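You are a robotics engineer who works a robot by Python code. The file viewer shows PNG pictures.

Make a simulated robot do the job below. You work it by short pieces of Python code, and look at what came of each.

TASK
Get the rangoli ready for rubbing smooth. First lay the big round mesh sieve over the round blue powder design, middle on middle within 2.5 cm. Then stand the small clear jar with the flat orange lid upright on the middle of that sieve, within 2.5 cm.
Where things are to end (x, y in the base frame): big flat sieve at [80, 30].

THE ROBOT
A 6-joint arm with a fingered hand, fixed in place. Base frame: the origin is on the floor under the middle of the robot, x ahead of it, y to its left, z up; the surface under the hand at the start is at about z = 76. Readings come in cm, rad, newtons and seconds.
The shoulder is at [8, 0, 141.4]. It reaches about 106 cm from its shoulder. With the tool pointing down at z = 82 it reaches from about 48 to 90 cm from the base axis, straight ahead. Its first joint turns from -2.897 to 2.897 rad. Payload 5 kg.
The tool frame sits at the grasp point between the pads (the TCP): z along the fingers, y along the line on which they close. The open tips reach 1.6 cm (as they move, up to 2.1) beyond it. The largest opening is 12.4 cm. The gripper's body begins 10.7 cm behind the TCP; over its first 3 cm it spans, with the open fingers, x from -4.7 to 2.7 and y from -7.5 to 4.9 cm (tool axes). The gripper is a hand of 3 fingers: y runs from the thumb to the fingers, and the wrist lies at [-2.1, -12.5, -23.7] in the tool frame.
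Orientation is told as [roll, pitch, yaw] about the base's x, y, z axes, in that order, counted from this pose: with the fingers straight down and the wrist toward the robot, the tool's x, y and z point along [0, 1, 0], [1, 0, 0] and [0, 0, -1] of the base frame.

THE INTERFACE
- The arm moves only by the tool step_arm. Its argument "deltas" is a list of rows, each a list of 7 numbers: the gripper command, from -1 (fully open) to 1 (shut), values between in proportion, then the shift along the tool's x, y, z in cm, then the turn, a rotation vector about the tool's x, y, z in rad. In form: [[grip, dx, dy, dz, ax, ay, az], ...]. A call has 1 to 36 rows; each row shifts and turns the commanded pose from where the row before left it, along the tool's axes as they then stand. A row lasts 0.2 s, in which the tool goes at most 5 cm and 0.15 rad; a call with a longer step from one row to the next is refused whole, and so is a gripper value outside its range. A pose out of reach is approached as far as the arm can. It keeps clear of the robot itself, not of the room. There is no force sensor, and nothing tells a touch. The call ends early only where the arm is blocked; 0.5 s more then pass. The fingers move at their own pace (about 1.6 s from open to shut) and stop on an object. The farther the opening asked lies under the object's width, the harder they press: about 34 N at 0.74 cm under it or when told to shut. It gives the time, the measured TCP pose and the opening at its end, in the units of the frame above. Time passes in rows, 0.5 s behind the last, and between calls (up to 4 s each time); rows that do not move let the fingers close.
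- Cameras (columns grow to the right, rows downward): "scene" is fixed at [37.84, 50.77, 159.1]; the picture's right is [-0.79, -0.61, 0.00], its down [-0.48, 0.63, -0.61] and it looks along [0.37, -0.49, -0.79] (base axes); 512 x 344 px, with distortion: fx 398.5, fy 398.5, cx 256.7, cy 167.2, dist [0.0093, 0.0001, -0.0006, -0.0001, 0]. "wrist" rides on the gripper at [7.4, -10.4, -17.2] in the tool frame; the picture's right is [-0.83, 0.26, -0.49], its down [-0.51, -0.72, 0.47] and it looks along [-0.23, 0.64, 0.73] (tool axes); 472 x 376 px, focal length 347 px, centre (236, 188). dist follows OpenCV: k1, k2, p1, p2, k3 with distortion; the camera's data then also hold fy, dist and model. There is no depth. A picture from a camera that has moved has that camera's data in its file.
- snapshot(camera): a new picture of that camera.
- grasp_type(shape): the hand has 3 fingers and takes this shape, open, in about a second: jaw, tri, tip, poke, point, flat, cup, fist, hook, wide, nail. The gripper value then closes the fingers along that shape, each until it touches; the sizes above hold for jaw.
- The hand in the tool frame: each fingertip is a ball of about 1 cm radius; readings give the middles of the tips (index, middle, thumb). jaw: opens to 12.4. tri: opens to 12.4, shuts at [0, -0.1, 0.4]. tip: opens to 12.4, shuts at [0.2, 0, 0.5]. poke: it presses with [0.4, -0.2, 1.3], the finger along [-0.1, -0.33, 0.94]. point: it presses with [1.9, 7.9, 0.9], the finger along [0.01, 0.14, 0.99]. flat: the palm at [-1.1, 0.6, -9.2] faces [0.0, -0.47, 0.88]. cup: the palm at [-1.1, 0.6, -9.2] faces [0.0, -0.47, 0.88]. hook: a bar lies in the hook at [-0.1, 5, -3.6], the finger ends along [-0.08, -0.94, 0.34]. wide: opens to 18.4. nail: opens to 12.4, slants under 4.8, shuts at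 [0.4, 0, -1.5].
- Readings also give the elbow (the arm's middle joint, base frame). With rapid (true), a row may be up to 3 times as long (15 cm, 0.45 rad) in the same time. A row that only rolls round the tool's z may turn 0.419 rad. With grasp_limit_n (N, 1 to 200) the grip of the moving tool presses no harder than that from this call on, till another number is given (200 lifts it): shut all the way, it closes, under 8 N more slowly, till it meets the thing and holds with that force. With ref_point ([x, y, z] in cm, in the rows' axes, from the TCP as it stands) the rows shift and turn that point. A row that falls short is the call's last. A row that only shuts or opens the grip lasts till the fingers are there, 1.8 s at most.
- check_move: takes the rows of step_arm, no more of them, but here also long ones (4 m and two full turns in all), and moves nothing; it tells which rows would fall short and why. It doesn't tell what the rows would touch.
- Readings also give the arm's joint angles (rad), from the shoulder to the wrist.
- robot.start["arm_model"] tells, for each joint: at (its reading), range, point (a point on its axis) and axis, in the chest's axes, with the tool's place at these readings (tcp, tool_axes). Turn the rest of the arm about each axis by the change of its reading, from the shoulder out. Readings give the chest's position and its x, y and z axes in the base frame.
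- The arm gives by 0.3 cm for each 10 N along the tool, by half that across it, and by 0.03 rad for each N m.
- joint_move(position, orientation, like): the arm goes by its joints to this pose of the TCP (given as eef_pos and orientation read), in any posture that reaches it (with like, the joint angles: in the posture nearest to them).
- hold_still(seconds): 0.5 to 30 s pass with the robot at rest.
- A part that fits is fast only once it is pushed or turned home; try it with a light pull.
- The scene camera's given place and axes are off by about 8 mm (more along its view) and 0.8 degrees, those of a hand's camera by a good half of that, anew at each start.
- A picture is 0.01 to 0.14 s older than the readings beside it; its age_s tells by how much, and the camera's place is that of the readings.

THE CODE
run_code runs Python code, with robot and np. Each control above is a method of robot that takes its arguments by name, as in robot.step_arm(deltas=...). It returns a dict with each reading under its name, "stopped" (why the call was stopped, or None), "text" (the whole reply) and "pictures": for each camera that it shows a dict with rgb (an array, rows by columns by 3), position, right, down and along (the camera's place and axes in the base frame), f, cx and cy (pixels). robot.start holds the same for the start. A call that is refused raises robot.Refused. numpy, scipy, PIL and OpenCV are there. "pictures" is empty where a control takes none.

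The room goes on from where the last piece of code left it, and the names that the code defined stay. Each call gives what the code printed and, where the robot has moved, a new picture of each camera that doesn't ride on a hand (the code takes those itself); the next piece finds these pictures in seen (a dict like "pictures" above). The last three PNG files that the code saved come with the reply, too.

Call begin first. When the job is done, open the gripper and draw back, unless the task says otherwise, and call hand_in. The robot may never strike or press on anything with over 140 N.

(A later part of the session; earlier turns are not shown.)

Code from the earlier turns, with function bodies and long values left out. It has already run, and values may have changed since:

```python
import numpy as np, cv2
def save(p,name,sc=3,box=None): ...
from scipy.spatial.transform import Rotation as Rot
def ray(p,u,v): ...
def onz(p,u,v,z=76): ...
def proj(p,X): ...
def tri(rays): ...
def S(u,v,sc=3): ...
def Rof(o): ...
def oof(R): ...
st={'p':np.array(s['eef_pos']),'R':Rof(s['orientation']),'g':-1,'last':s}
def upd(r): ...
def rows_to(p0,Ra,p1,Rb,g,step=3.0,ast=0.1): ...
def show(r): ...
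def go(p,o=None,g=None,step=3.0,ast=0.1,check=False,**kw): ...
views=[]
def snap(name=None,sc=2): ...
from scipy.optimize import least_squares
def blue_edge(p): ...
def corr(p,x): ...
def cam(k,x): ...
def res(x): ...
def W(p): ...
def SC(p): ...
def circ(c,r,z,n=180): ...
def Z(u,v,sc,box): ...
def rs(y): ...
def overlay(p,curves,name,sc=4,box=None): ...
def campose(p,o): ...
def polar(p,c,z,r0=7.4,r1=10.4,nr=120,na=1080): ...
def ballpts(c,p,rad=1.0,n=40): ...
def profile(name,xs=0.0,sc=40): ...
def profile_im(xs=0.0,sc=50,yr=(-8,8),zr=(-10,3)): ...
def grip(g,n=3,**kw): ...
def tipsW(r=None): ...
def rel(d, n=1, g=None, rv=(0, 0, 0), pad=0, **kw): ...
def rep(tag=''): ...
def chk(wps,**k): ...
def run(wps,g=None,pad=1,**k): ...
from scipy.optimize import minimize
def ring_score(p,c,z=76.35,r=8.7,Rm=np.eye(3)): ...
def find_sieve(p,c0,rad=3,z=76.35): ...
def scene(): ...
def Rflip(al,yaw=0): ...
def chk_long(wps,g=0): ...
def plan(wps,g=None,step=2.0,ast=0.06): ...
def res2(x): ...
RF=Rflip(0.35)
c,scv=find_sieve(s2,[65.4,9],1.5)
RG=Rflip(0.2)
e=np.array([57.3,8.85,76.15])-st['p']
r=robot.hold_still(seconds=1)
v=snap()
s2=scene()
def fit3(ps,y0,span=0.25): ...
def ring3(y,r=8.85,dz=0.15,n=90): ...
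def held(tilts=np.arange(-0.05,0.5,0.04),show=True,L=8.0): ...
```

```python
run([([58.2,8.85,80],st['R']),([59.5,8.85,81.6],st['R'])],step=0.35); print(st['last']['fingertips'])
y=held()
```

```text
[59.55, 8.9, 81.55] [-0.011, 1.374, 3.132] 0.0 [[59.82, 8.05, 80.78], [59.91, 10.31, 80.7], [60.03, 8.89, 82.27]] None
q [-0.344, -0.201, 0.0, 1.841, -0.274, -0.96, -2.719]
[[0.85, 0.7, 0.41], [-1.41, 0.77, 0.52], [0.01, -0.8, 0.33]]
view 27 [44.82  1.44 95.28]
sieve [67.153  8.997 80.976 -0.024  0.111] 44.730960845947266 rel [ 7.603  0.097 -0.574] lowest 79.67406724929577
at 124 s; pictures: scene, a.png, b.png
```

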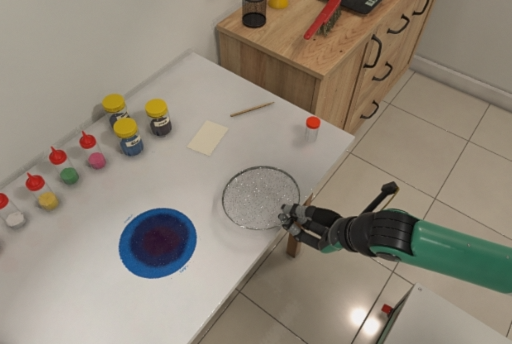

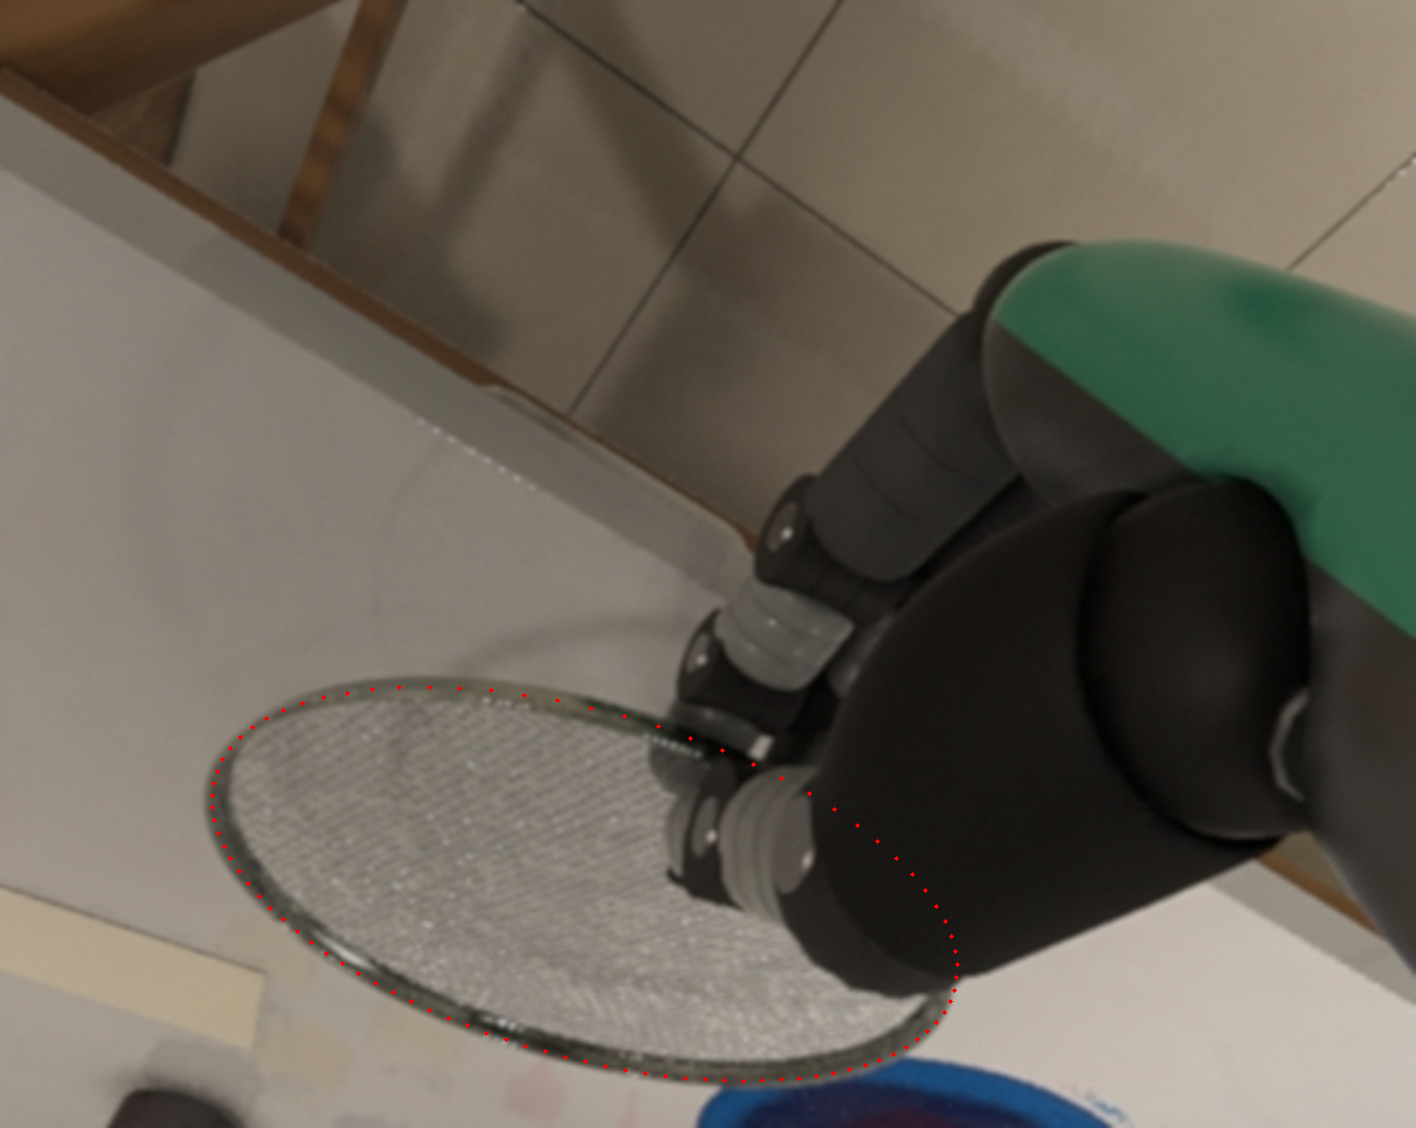

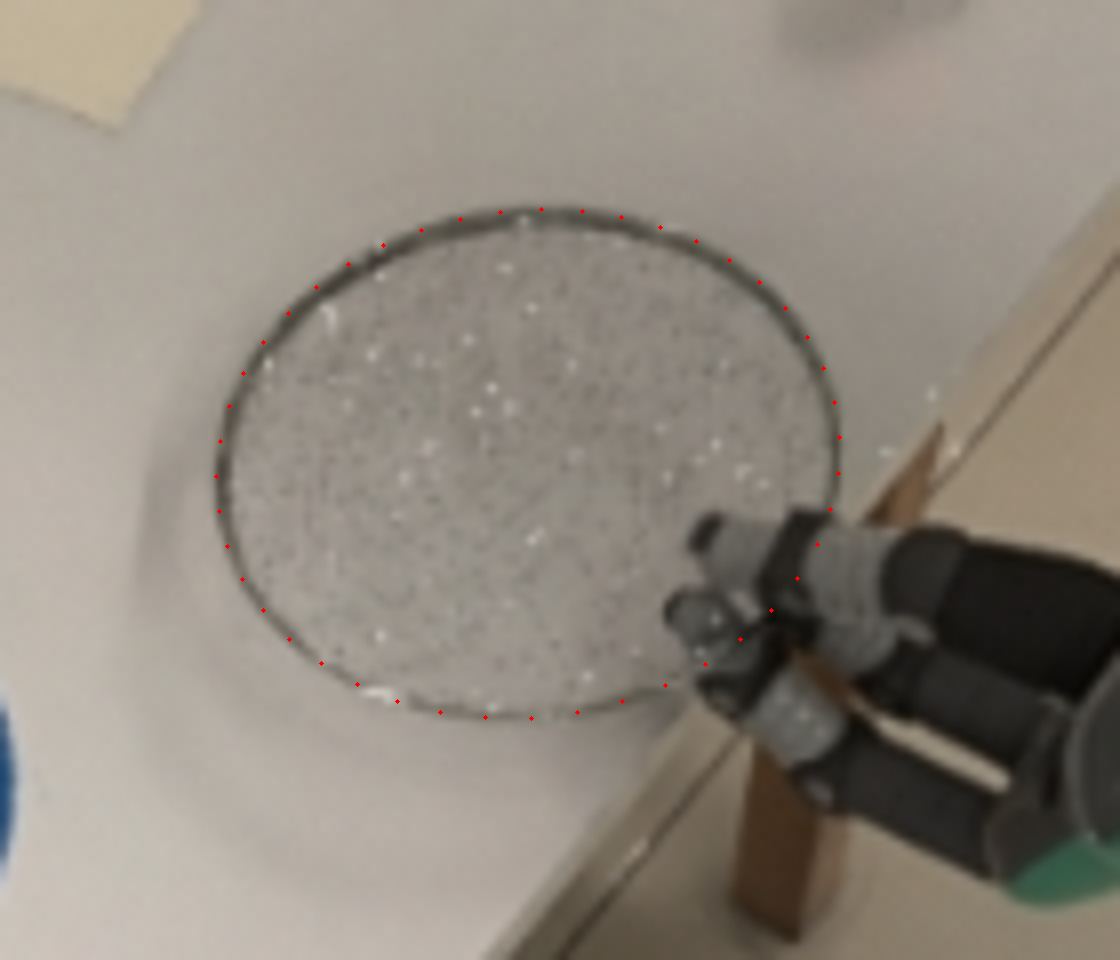

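```python
run([([61.5,9.5,83],RG),([72.3,29.85,83],RG)],step=1.0); print(st['last']['fingertips'])
y=held()
chk_long([([72.9,29.85,82],Rflip(0.45)),([73.2,29.85,80],Rflip(0.75)),([75.5,29.85,79],Rflip(1.2)),([72,29.85,79],Rflip(1.3)),([70,29.85,88],Rflip(1.0))])
```

```text
[72.24, 29.95, 82.82] [-0.005, 1.373, 3.136] 0.0 [[72.5, 29.1, 82.05], [72.53, 31.75, 82.05], [72.72, 29.94, 83.54]] None
q [-0.637, 0.326, 0.0, 1.258, -0.483, -1.018, -2.368]
[[0.85, 0.7, 0.41], [-1.8, 0.7, 0.43], [0.01, -0.8, 0.33]]
view 28 [57.36 22.56 96.75]
sieve [79.554 30.248 82.432  0.013  0.114] 38.05476379394531 rel [ 7.314  0.298 -0.388] lowest 81.1219056780717
would fall short: row 3, 4 (row 3: the arm is stretched; short by 1.4 cm and 0.244 rad; another posture of the arm reaches the last pose)
fingertips at the last pose, as now bent (base frame): [[69.6, 28.9, 87.6], [69.6, 31.6, 87.6], [70.9, 29.8, 88.5]]
at 130 s; pictures: scene, a.png, b.png
```

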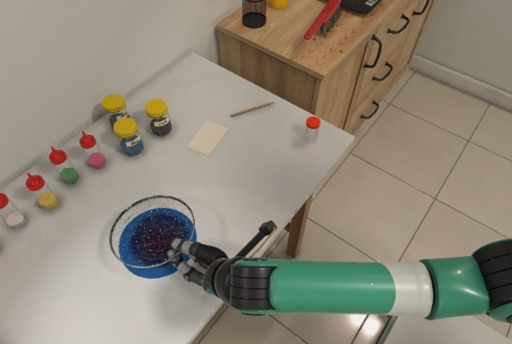

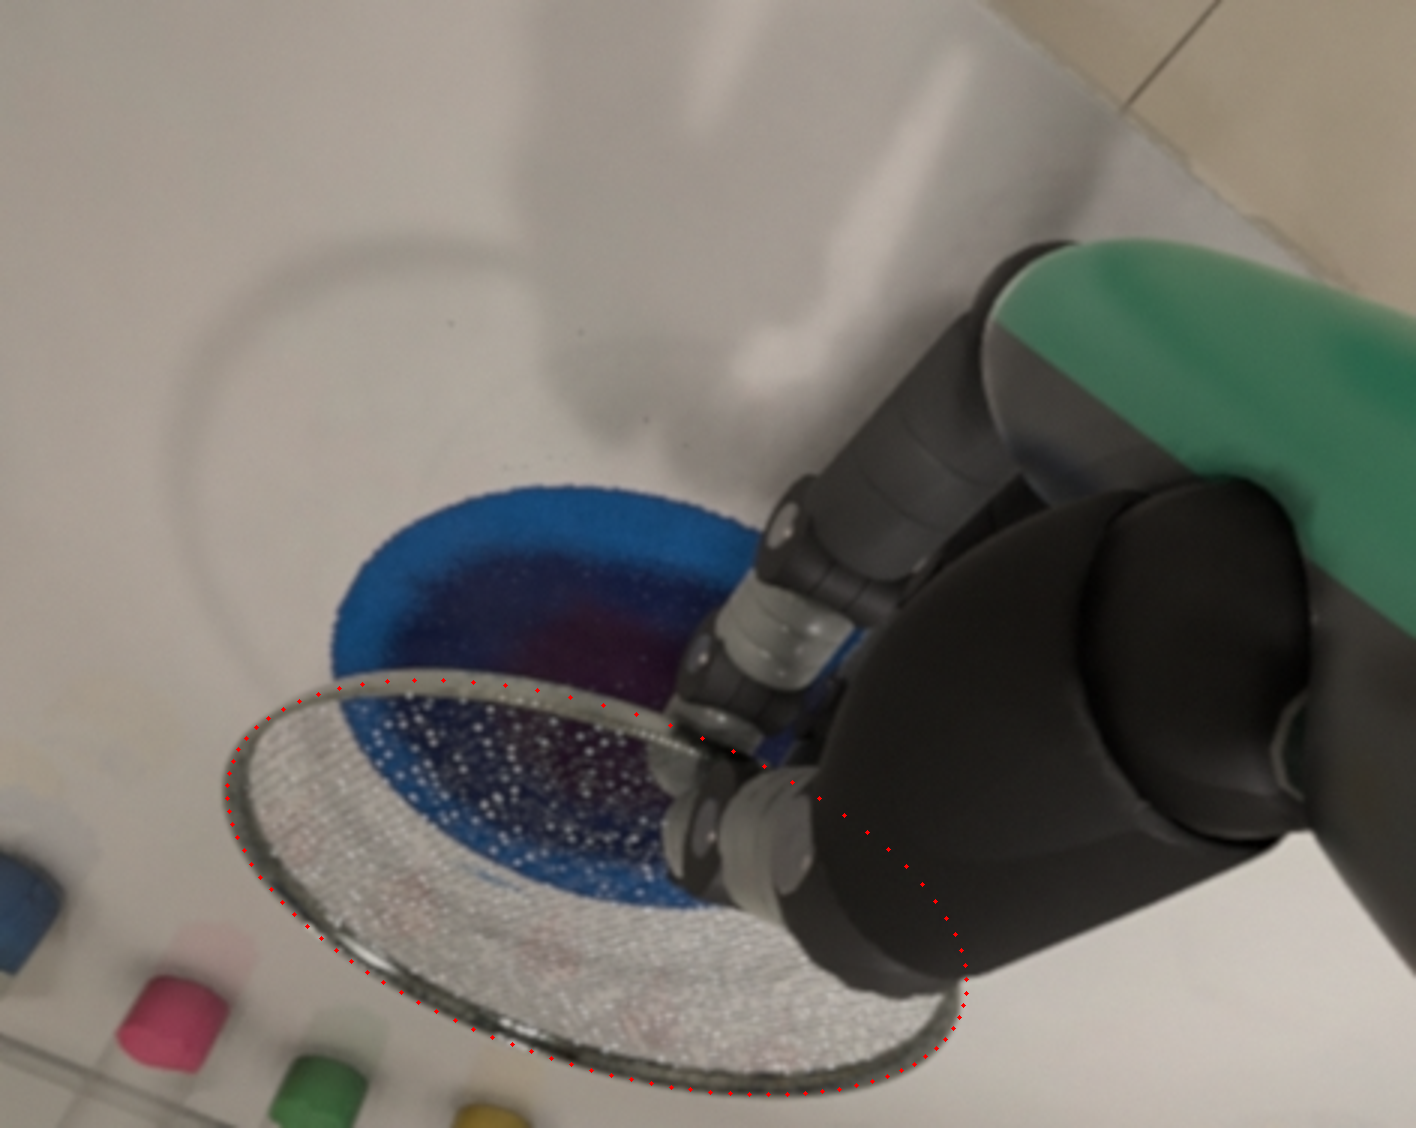

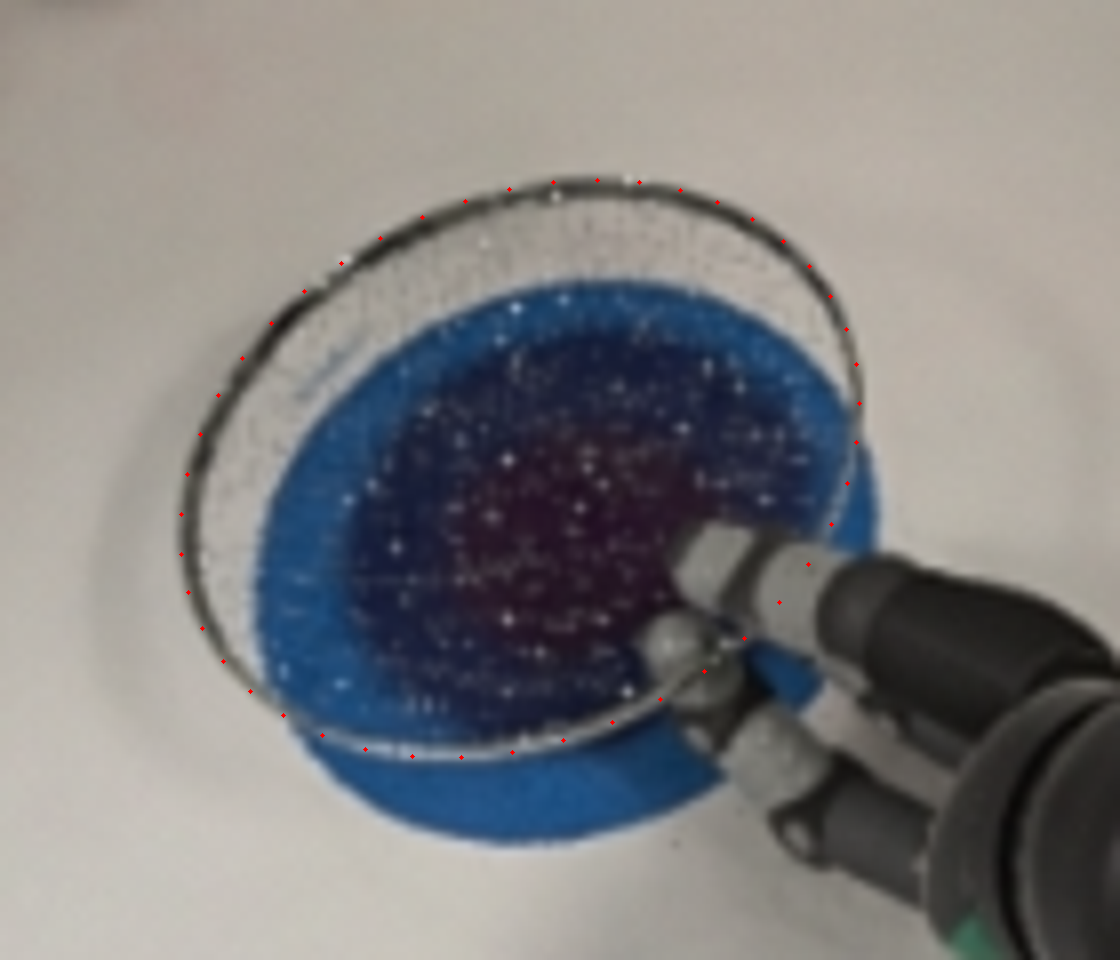

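```python
D0=np.array([79.9,29.95])
def pose_B(s,zB,al,h,yaw,lat=0.0):
    # finger-ball middle at s cm before the design's middle, height zB
    R=Rflip(al,yaw); u=np.array([np.cos(yaw),np.sin(yaw),0]); n=np.array([-u[1],u[0],0])
    B=np.r_[D0,zB]-s*u+lat*n
    return B-R@np.array([0,h,0.47]),R
for yaw in (0,0.4,0.6):
    for al,h in ((0.85,6),(0.95,4.7),(1.05,4.7),(1.15,4),(1.0,6)):
        p,R=pose_B(7.9,77.5,al,h,yaw)
        rows=[[0,*map(float,st['R'].T@(p-st['p'])),*map(float,Rot.from_matrix(st['R'].T@R).as_rotvec())]]
        print(yaw,al,h,p,robot.check_move(deltas=rows)['text'].split('\n')[0][:110])
```

```text
0 0.85 6 [76.197 29.95  81.813] every row is in reach
0 0.95 4.7 [75.55  29.95  80.616] every row is in reach
0 1.05 4.7 [75.843 29.95  80.246] would fall short: row 1 (row 1: the arm is stretched; short by 0.6 cm and 0.122 rad; no clear posture reaches 
0 1.15 4 [75.459 29.95  79.563] would fall short: row 1 (row 1: the arm is stretched; short by 1.0 cm and 0.209 rad; no clear posture reaches 
0 1.0 6 [76.795 29.95  81.137] would fall short: row 1 (row 1: the arm is stretched; short by 0.6 cm and 0.087 rad; no clear posture reaches 
0.4 0.85 6 [76.49  28.508 81.813] would fall short: row 1 (row 1: joint 6 at its end (1 is at the shoulder); short by 0.8 cm and 0.14 rad; no cl
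0.4 0.95 4.7 [75.893 28.256 80.616] would fall short: row 1 (row 1: joint 6 at its end (1 is at the shoulder); short by 0.8 cm and 0.14 rad; no cl
0.4 1.05 4.7 [76.163 28.37  80.246] would fall short: row 1 (row 1: joint 6 at its end (1 is at the shoulder); short by 0.9 cm and 0.14 rad; no cl
0.4 1.15 4 [75.81  28.221 79.563] would fall short: row 1 (row 1: joint 6 at its end (1 is at the shoulder); short by 1.0 cm and 0.175 rad; no c
0.4 1.0 6 [77.04  28.741 81.137] would fall short: row 1 (row 1: joint 6 at its end (1 is at the shoulder); short by 0.9 cm and 0.157 rad; no c
0.6 0.85 6 [76.844 27.859 81.813] would fall short: row 1 (row 1: joint 6 at its end (1 is at the shoulder); short by 2.2 cm and 0.384 rad; anot
0.6 0.95 4.7 [76.31  27.494 80.616] would fall short: row 1 (row 1: joint 6 at its end (1 is at the shoulder); short by 2.2 cm and 0.401 rad; anot
0.6 1.05 4.7 [76.552 27.659 80.246] would fall short: row 1 (row 1: joint 6 at its end (1 is at the shoulder); short by 2.3 cm and 0.436 rad; no c
0.6 1.15 4 [76.235 27.442 79.563] would fall short: row 1 (row 1: joint 6 at its end (1 is at the shoulder); short by 2.4 cm and 0.454 rad; no c
0.6 1.0 6 [77.337 28.197 81.137] would fall short: row 1 (row 1: joint 6 at its end (1 is at the shoulder); short by 2.4 cm and 0.419 rad; no c
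at 130 s; pictures: scene
```

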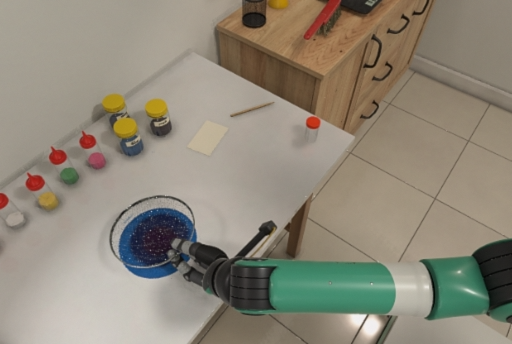

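```python
run([([73.6,29.7,82.3],Rflip(0.42))],step=0.4,ast=0.025); print(st['last']['fingertips'])
y=held(tilts=np.arange(0.25,0.42,0.03),L=7.45)
rg=ring3(y,dz=-0.3); print('far edge',rg[np.argmin(rg[:,2])])
```

```text
[73.62, 29.77, 82.59] [-0.007, 1.15, 3.135] 0.0 [[73.84, 28.92, 81.71], [73.73, 31.57, 81.78], [74.25, 29.76, 83.19]] None
q [-0.574, 0.443, 0.0, 1.182, -0.281, -1.203, -2.525]
[[0.85, 0.71, 0.56], [-1.8, 0.7, 0.43], [0.01, -0.8, 0.33]]
view 29 [62.19 22.05 99.18]
sieve [80.262 29.985 80.211  0.02   0.311] 31.693708419799805 rel [ 6.642  0.215 -2.379] lowest 77.2157088631188
far edge [88.573 29.374 77.216]
at 132 s; pictures: scene, a.png, b.png
```

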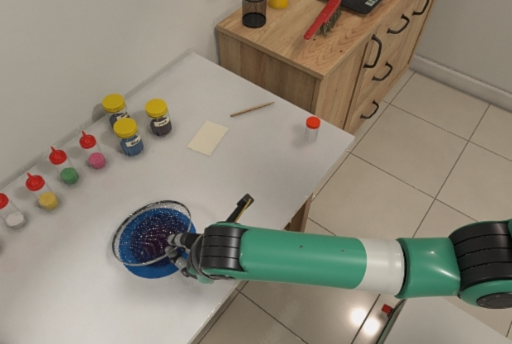

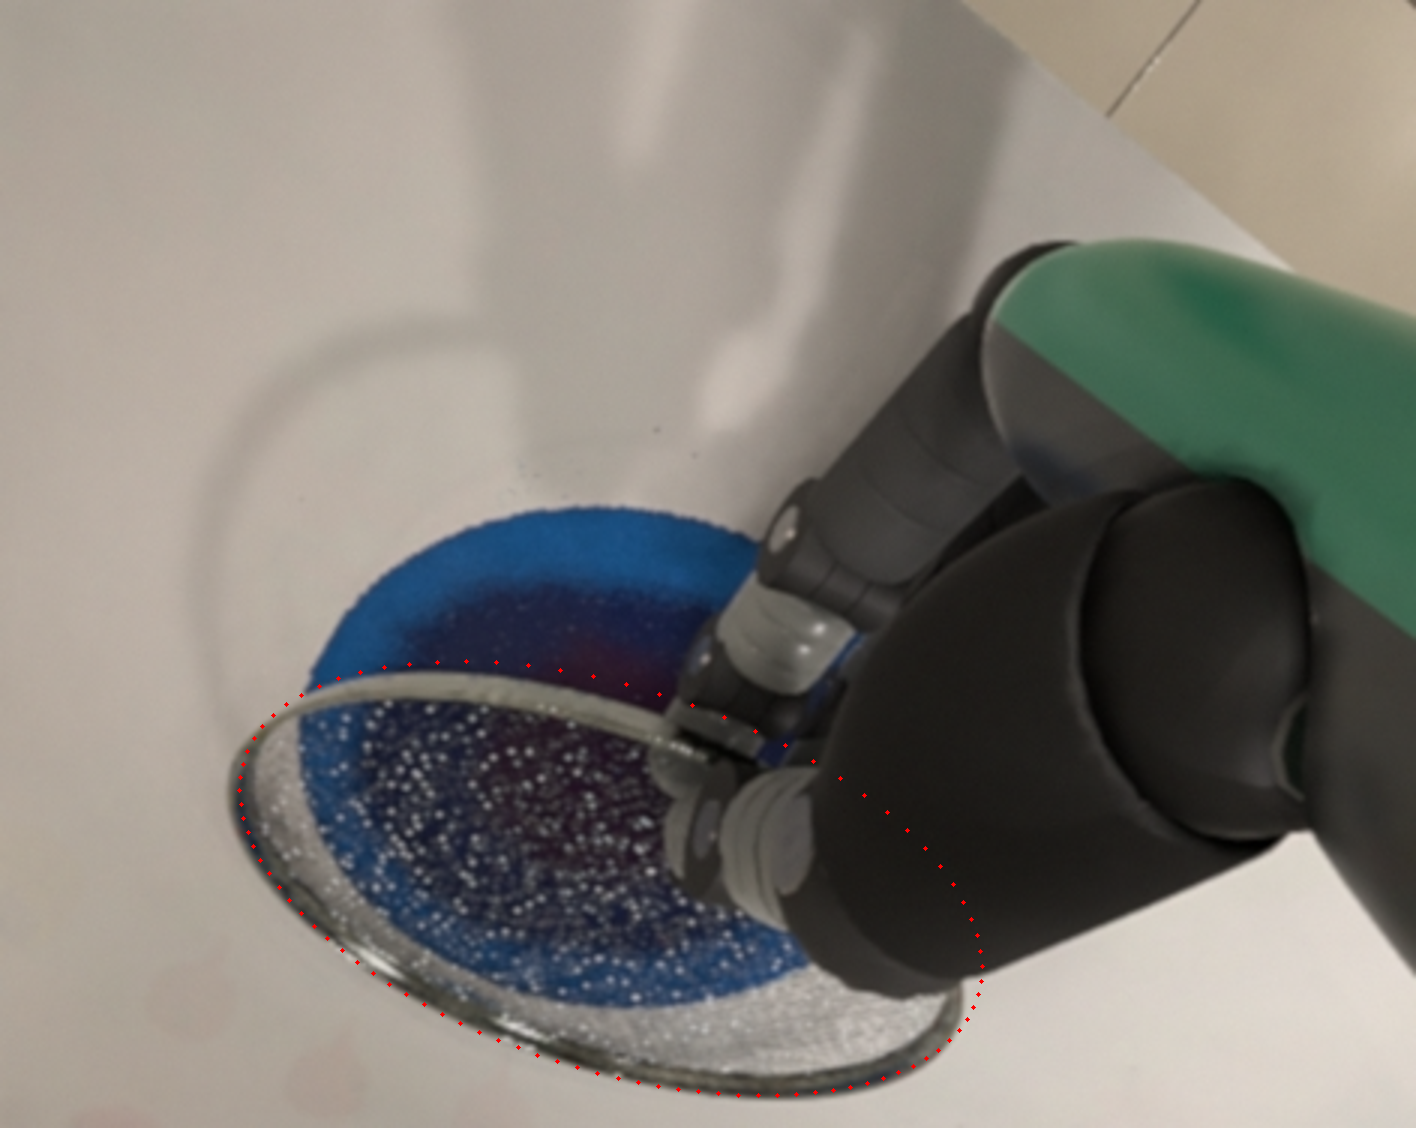

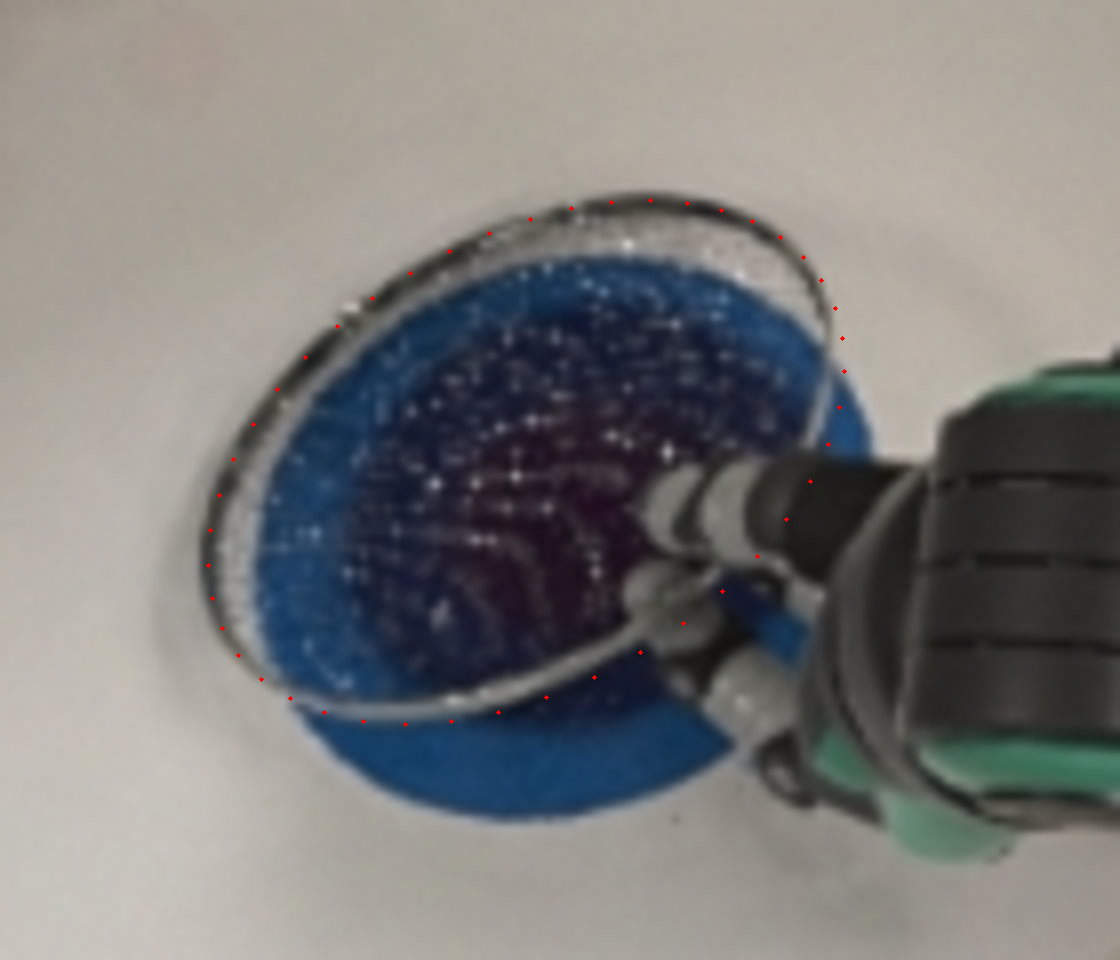

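```python
def fitpts(sets,y0,r=8.72):
    def f(y):
        Rm=Rot.from_euler('xy',y[3:5]).as_matrix(); n=Rm[:,2]; out=[]
        for p,pts in sets:
            rg=proj(p,circ([0,0],r,0,1440)@Rm.T+y[:3])
            for uv in pts:
                k=np.argmin(((rg-uv)**2).sum(1)); t=rg[(k+1)%1440]-rg[k-1]; t/=np.linalg.norm(t)
                out.append((uv[0]-rg[k,0])*t[1]-(uv[1]-rg[k,1])*t[0])
        return np.array(out)
    o=least_squares(f,y0,x_scale=[1,1,1,.1,.1],diff_step=None,jac='3-point'); return o.x,np.std(o.fun)
s2=scene(); u=proj(s2,y[:3])[0].astype(int); box=(u[0]-65,u[1]-55)
pw=[S(a,b,3) for a,b in [(236,790),(265,727),(330,692),(430,686),(550,698),(660,730),(270,880),(380,970),(520,1040),(660,1078),(780,1084),(900,1058),(955,1000)]]
ps=[Z(a,b,8,box) for a,b in [(208,550),(232,450),(300,360),(420,268),(560,213),(660,202),(780,238),(830,330),(815,440),(630,632),(520,688),(380,712),(290,695),(225,635)]]
y2,e=fitpts([(W(views[29]),pw),(s2,ps)],y); print(y2,e,'rel',y2[:3]-st['p'])
rg=ring3(y2,dz=-0.25); print('far',rg[np.argmin(rg[:,2])],'near',rg[np.argmax(rg[:,2])])
overlay(s2,[ring3(y2,8.72,0,45)],'b.png',8,(box[0],box[1],box[0]+140,box[1]+120))
```

```text
[80.726 29.854 80.196  0.009  0.346] 0.6016331043553178 rel [ 7.106  0.084 -2.394]
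far [88.967 29.857 76.959] near [72.315 29.857 82.962]
at 132 s; pictures: b.png
```

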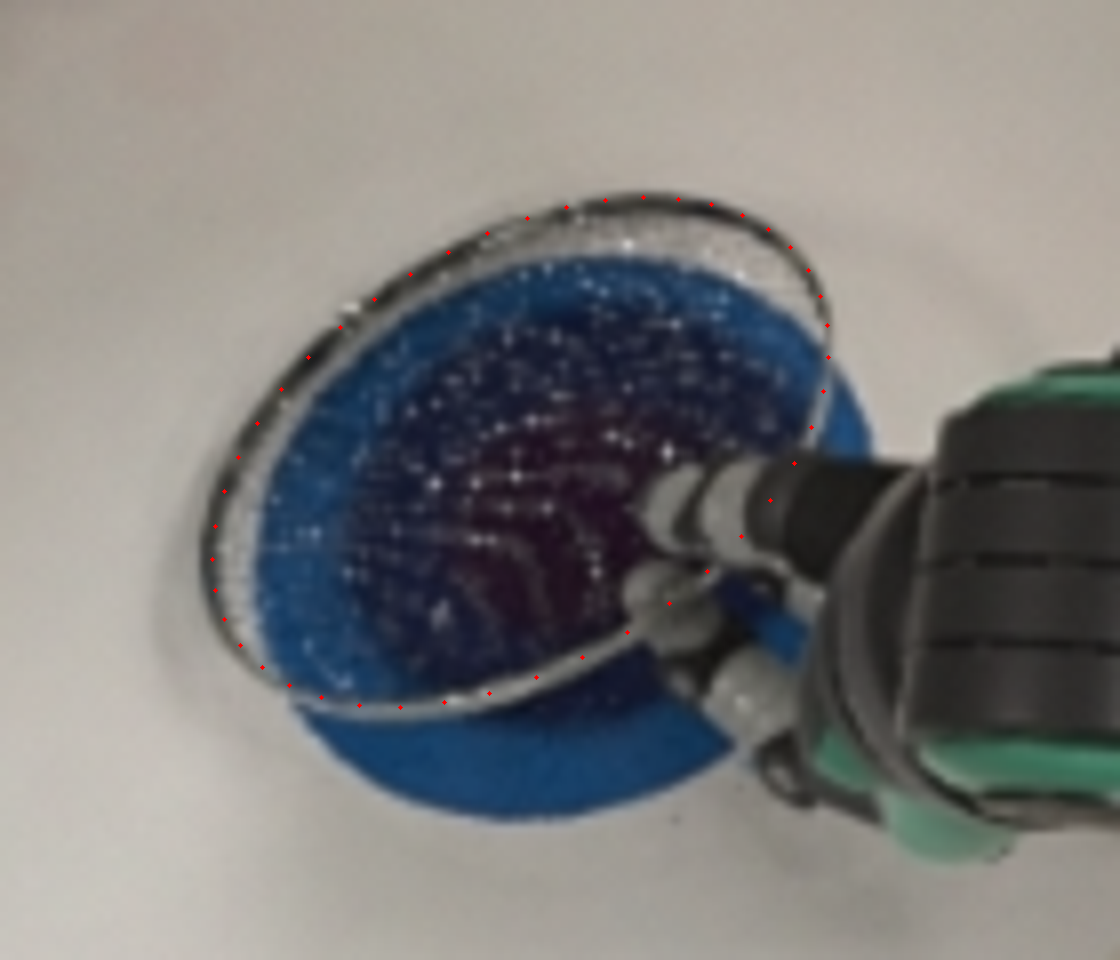

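```python
rel([0.0,0.05,-1.1],6,pad=1); rep()
r=robot.step_arm(deltas=[[g,0,-0.06,0,0,0,0] for g in (0.92,0.87,0.82,0.78,0.74,0.7)]+[[0.7,0,0,0,0,0,0]]); st['g']=0.7; upd(r); rep()
def look(curves=None):
    v=W(snap()); s2=scene(); cv=curves or [circ(D0,8.8,76.3,60)]
    overlay(v,cv,'a.png',3); overlay(s2,cv,'b.png',8,(95,180,235,300)); return v,s2
v,s2=look()
```

```text
[73.53, 29.85, 81.58] [-0.007, 1.15, 3.134] 0.0 [[73.63, 29.22, 80.72], [73.64, 31.65, 80.77], [74.14, 29.97, 82.17]] None
 [73.56, 29.73, 81.75] [-0.007, 1.15, 3.135] 1.76 [[73.26, 28.9, 79.83], [73.24, 31.31, 79.86], [74.73, 29.75, 83.36]] None
view 30 [62.19 22.2  98.49]
at 136 s; pictures: scene, a.png, b.png
```

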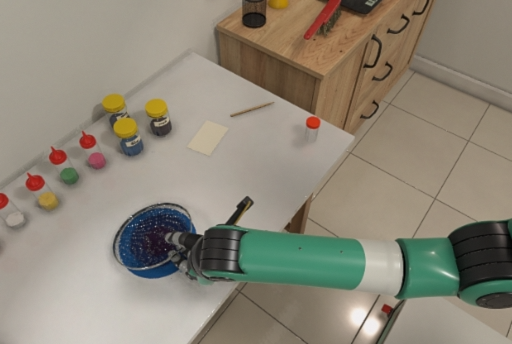

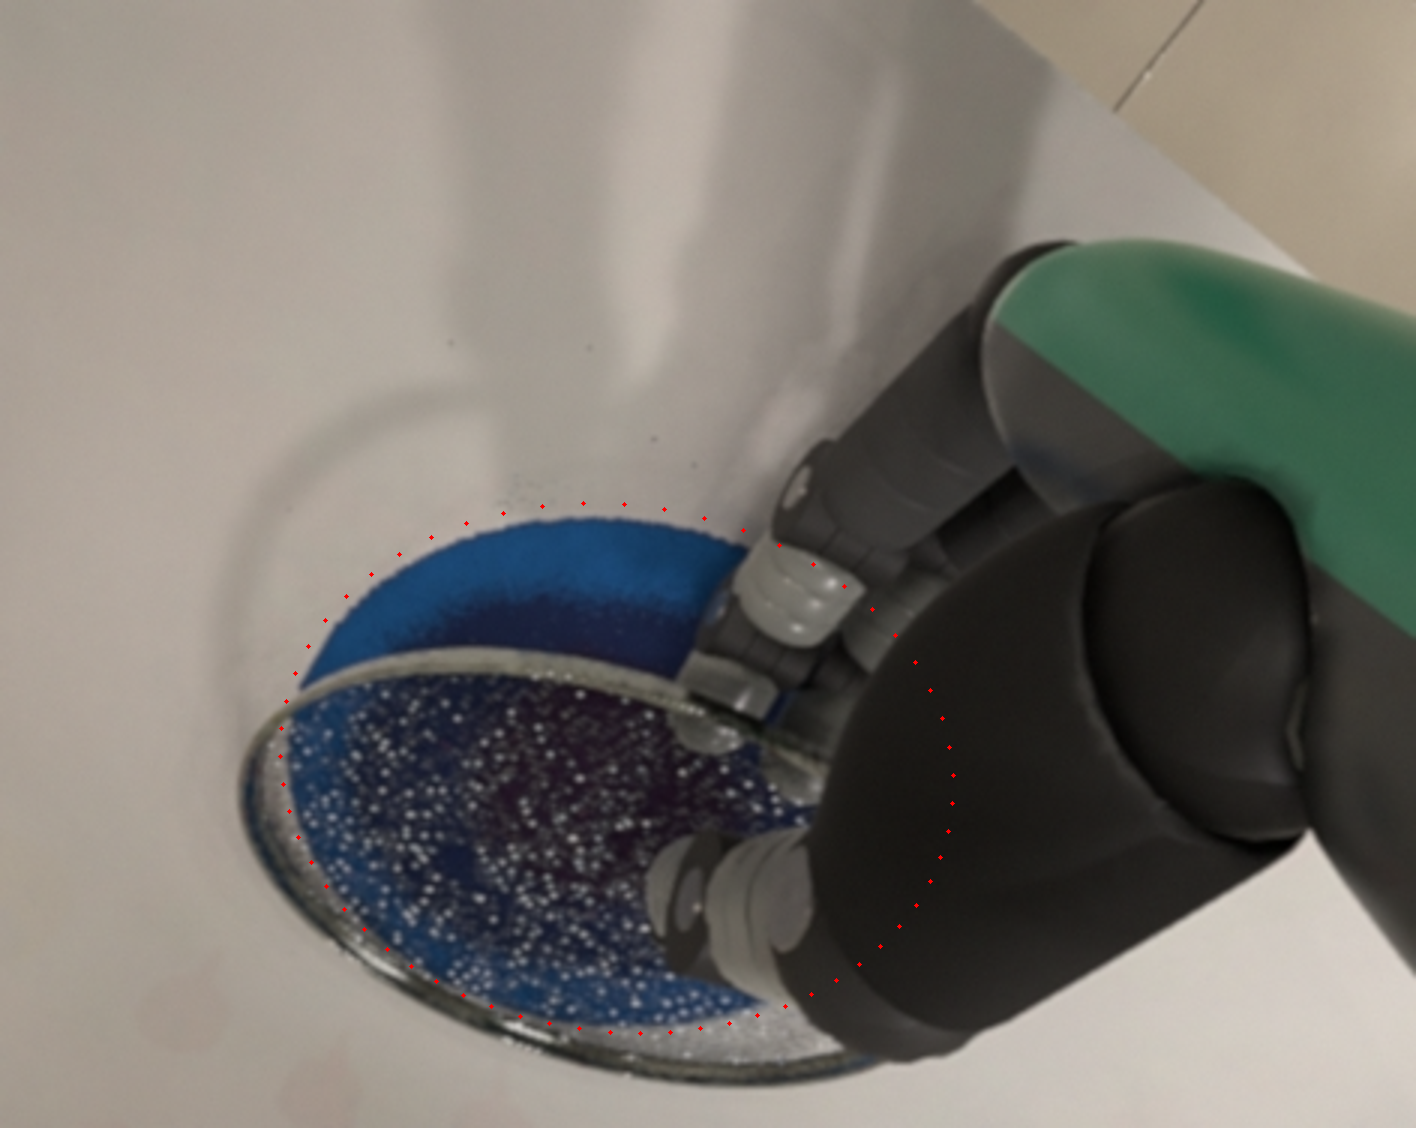

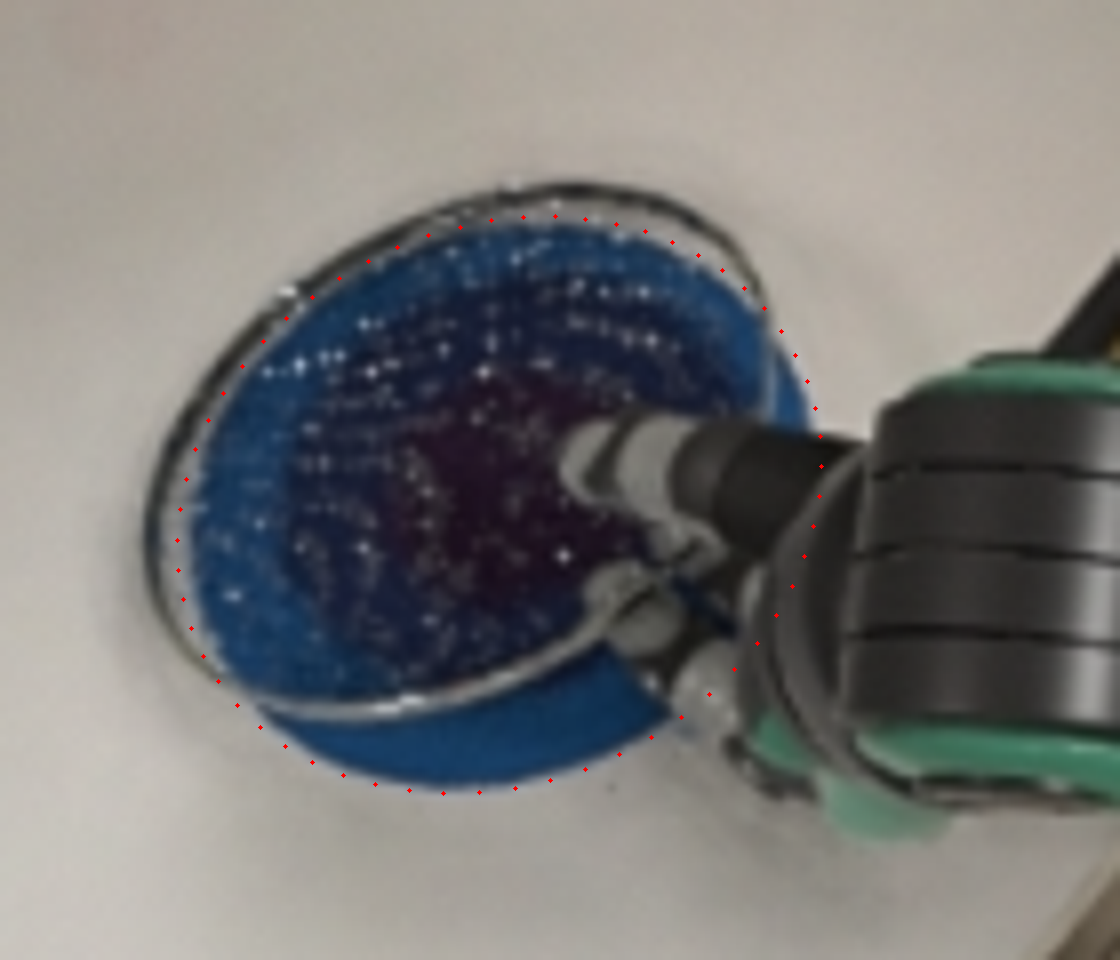

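```python
def hg(g): return 1+3.1*(1-g)
def curB():
    return st['p']+st['R']@np.array([0,hg(st['g']),0.47]), np.arctan2(-st['R'][2,2],st['R'][0,2])
def moveB(B1,al1,g1,n):
    B0,al0=curB(); g0=st['g']; p,R=st['p'].copy(),st['R'].copy(); rows=[]
    for i in range(1,n+1):
        t=i/n; g=g0+(g1-g0)*t; Rb=Rflip(al0+(al1-al0)*t); q=B0+(np.array(B1)-B0)*t-Rb@np.array([0,hg(g),0.47])
        rows.append([float(g),*map(float,R.T@(q-p)),*map(float,Rot.from_matrix(R.T@Rb).as_rotvec())]); p,R=q,Rb
    rows.append([g1,0,0,0,0,0,0])
    t=robot.check_move(deltas=rows)['text']; assert t.startswith('every row'),t
    st['g']=g1; r=robot.step_arm(deltas=rows); upd(r); rep(); print(curB(),r['joint angles'])
print(curB())
moveB([72.7,29.75,78.6],0.66,0.5,12)
v,s2=look()
```

```text
(array([73.201, 29.736, 79.796]), np.float64(0.42078557840057307))
 [73.95, 29.69, 80.85] [0.011, 0.915, -3.136] 2.96 [[72.82, 28.9, 78.55], [72.74, 31.29, 78.58], [75.72, 29.69, 82.76]] None
(array([72.768, 29.678, 78.542]), np.float64(0.6557663710323134)) [-0.529, 0.599, 0.0, 0.969, -0.145, -1.34, -2.594]
view 31 [66.82 22.53 99.89]
at 139 s; pictures: scene, a.png, b.png
```

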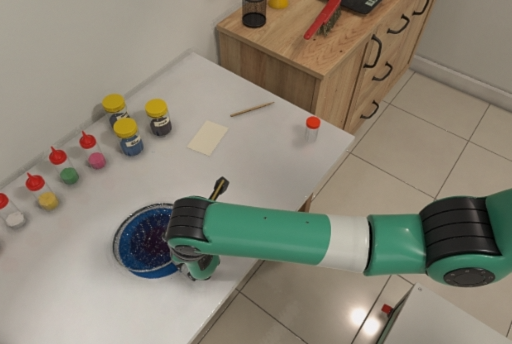

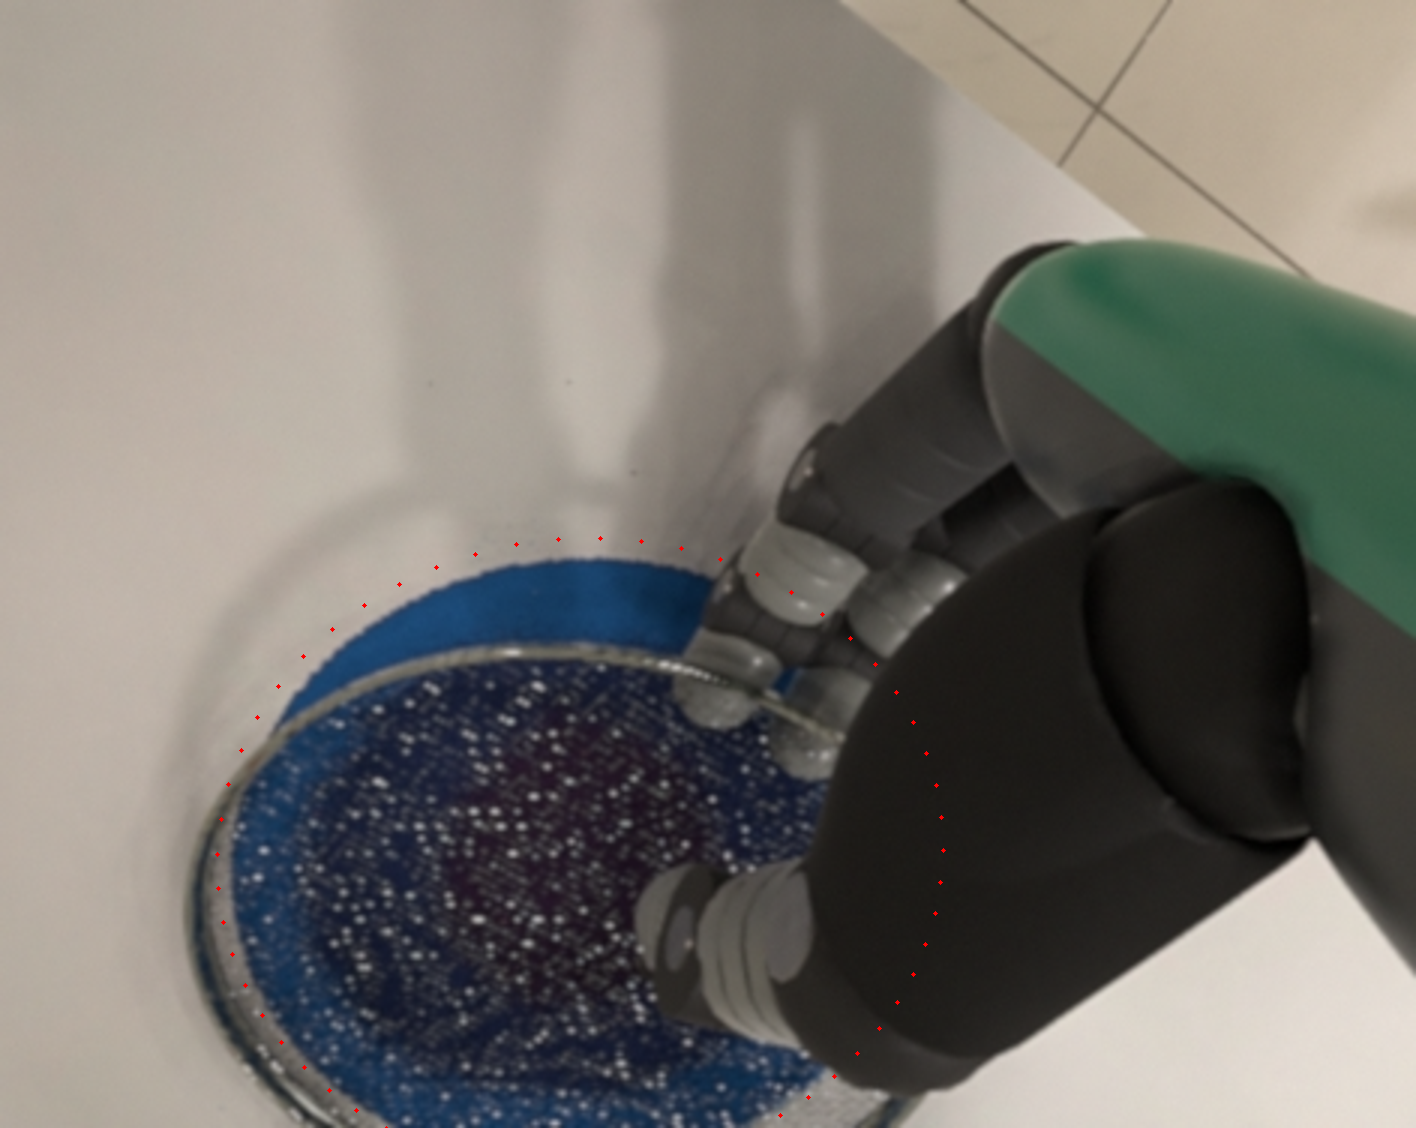

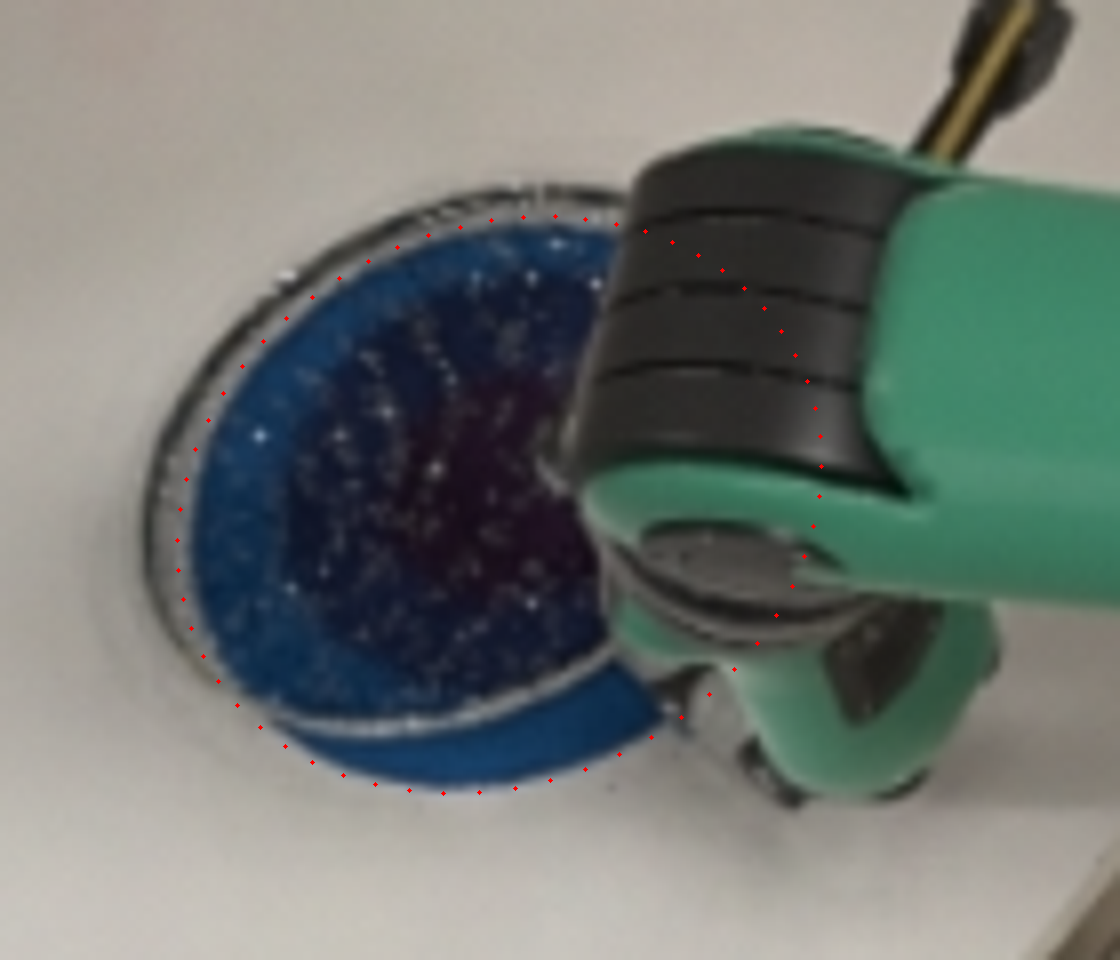

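```python
moveB([71.7,29.75,77.55],0.9,0.45,14)
v,s2=look()
```

```text
[73.62, 29.82, 79.75] [0.0, 0.669, -3.14] 3.23 [[71.92, 29.04, 77.78], [71.99, 31.44, 77.75], [76.07, 29.8, 81.25]] None
(array([71.79 , 29.817, 77.704]), np.float64(0.9017969438256597)) [-0.485, 0.812, 0.0, 0.604, -0.009, -1.395, -2.66]
view 32 [71.15 22.51 99.79]
at 142 s; pictures: scene, a.png, b.png
```

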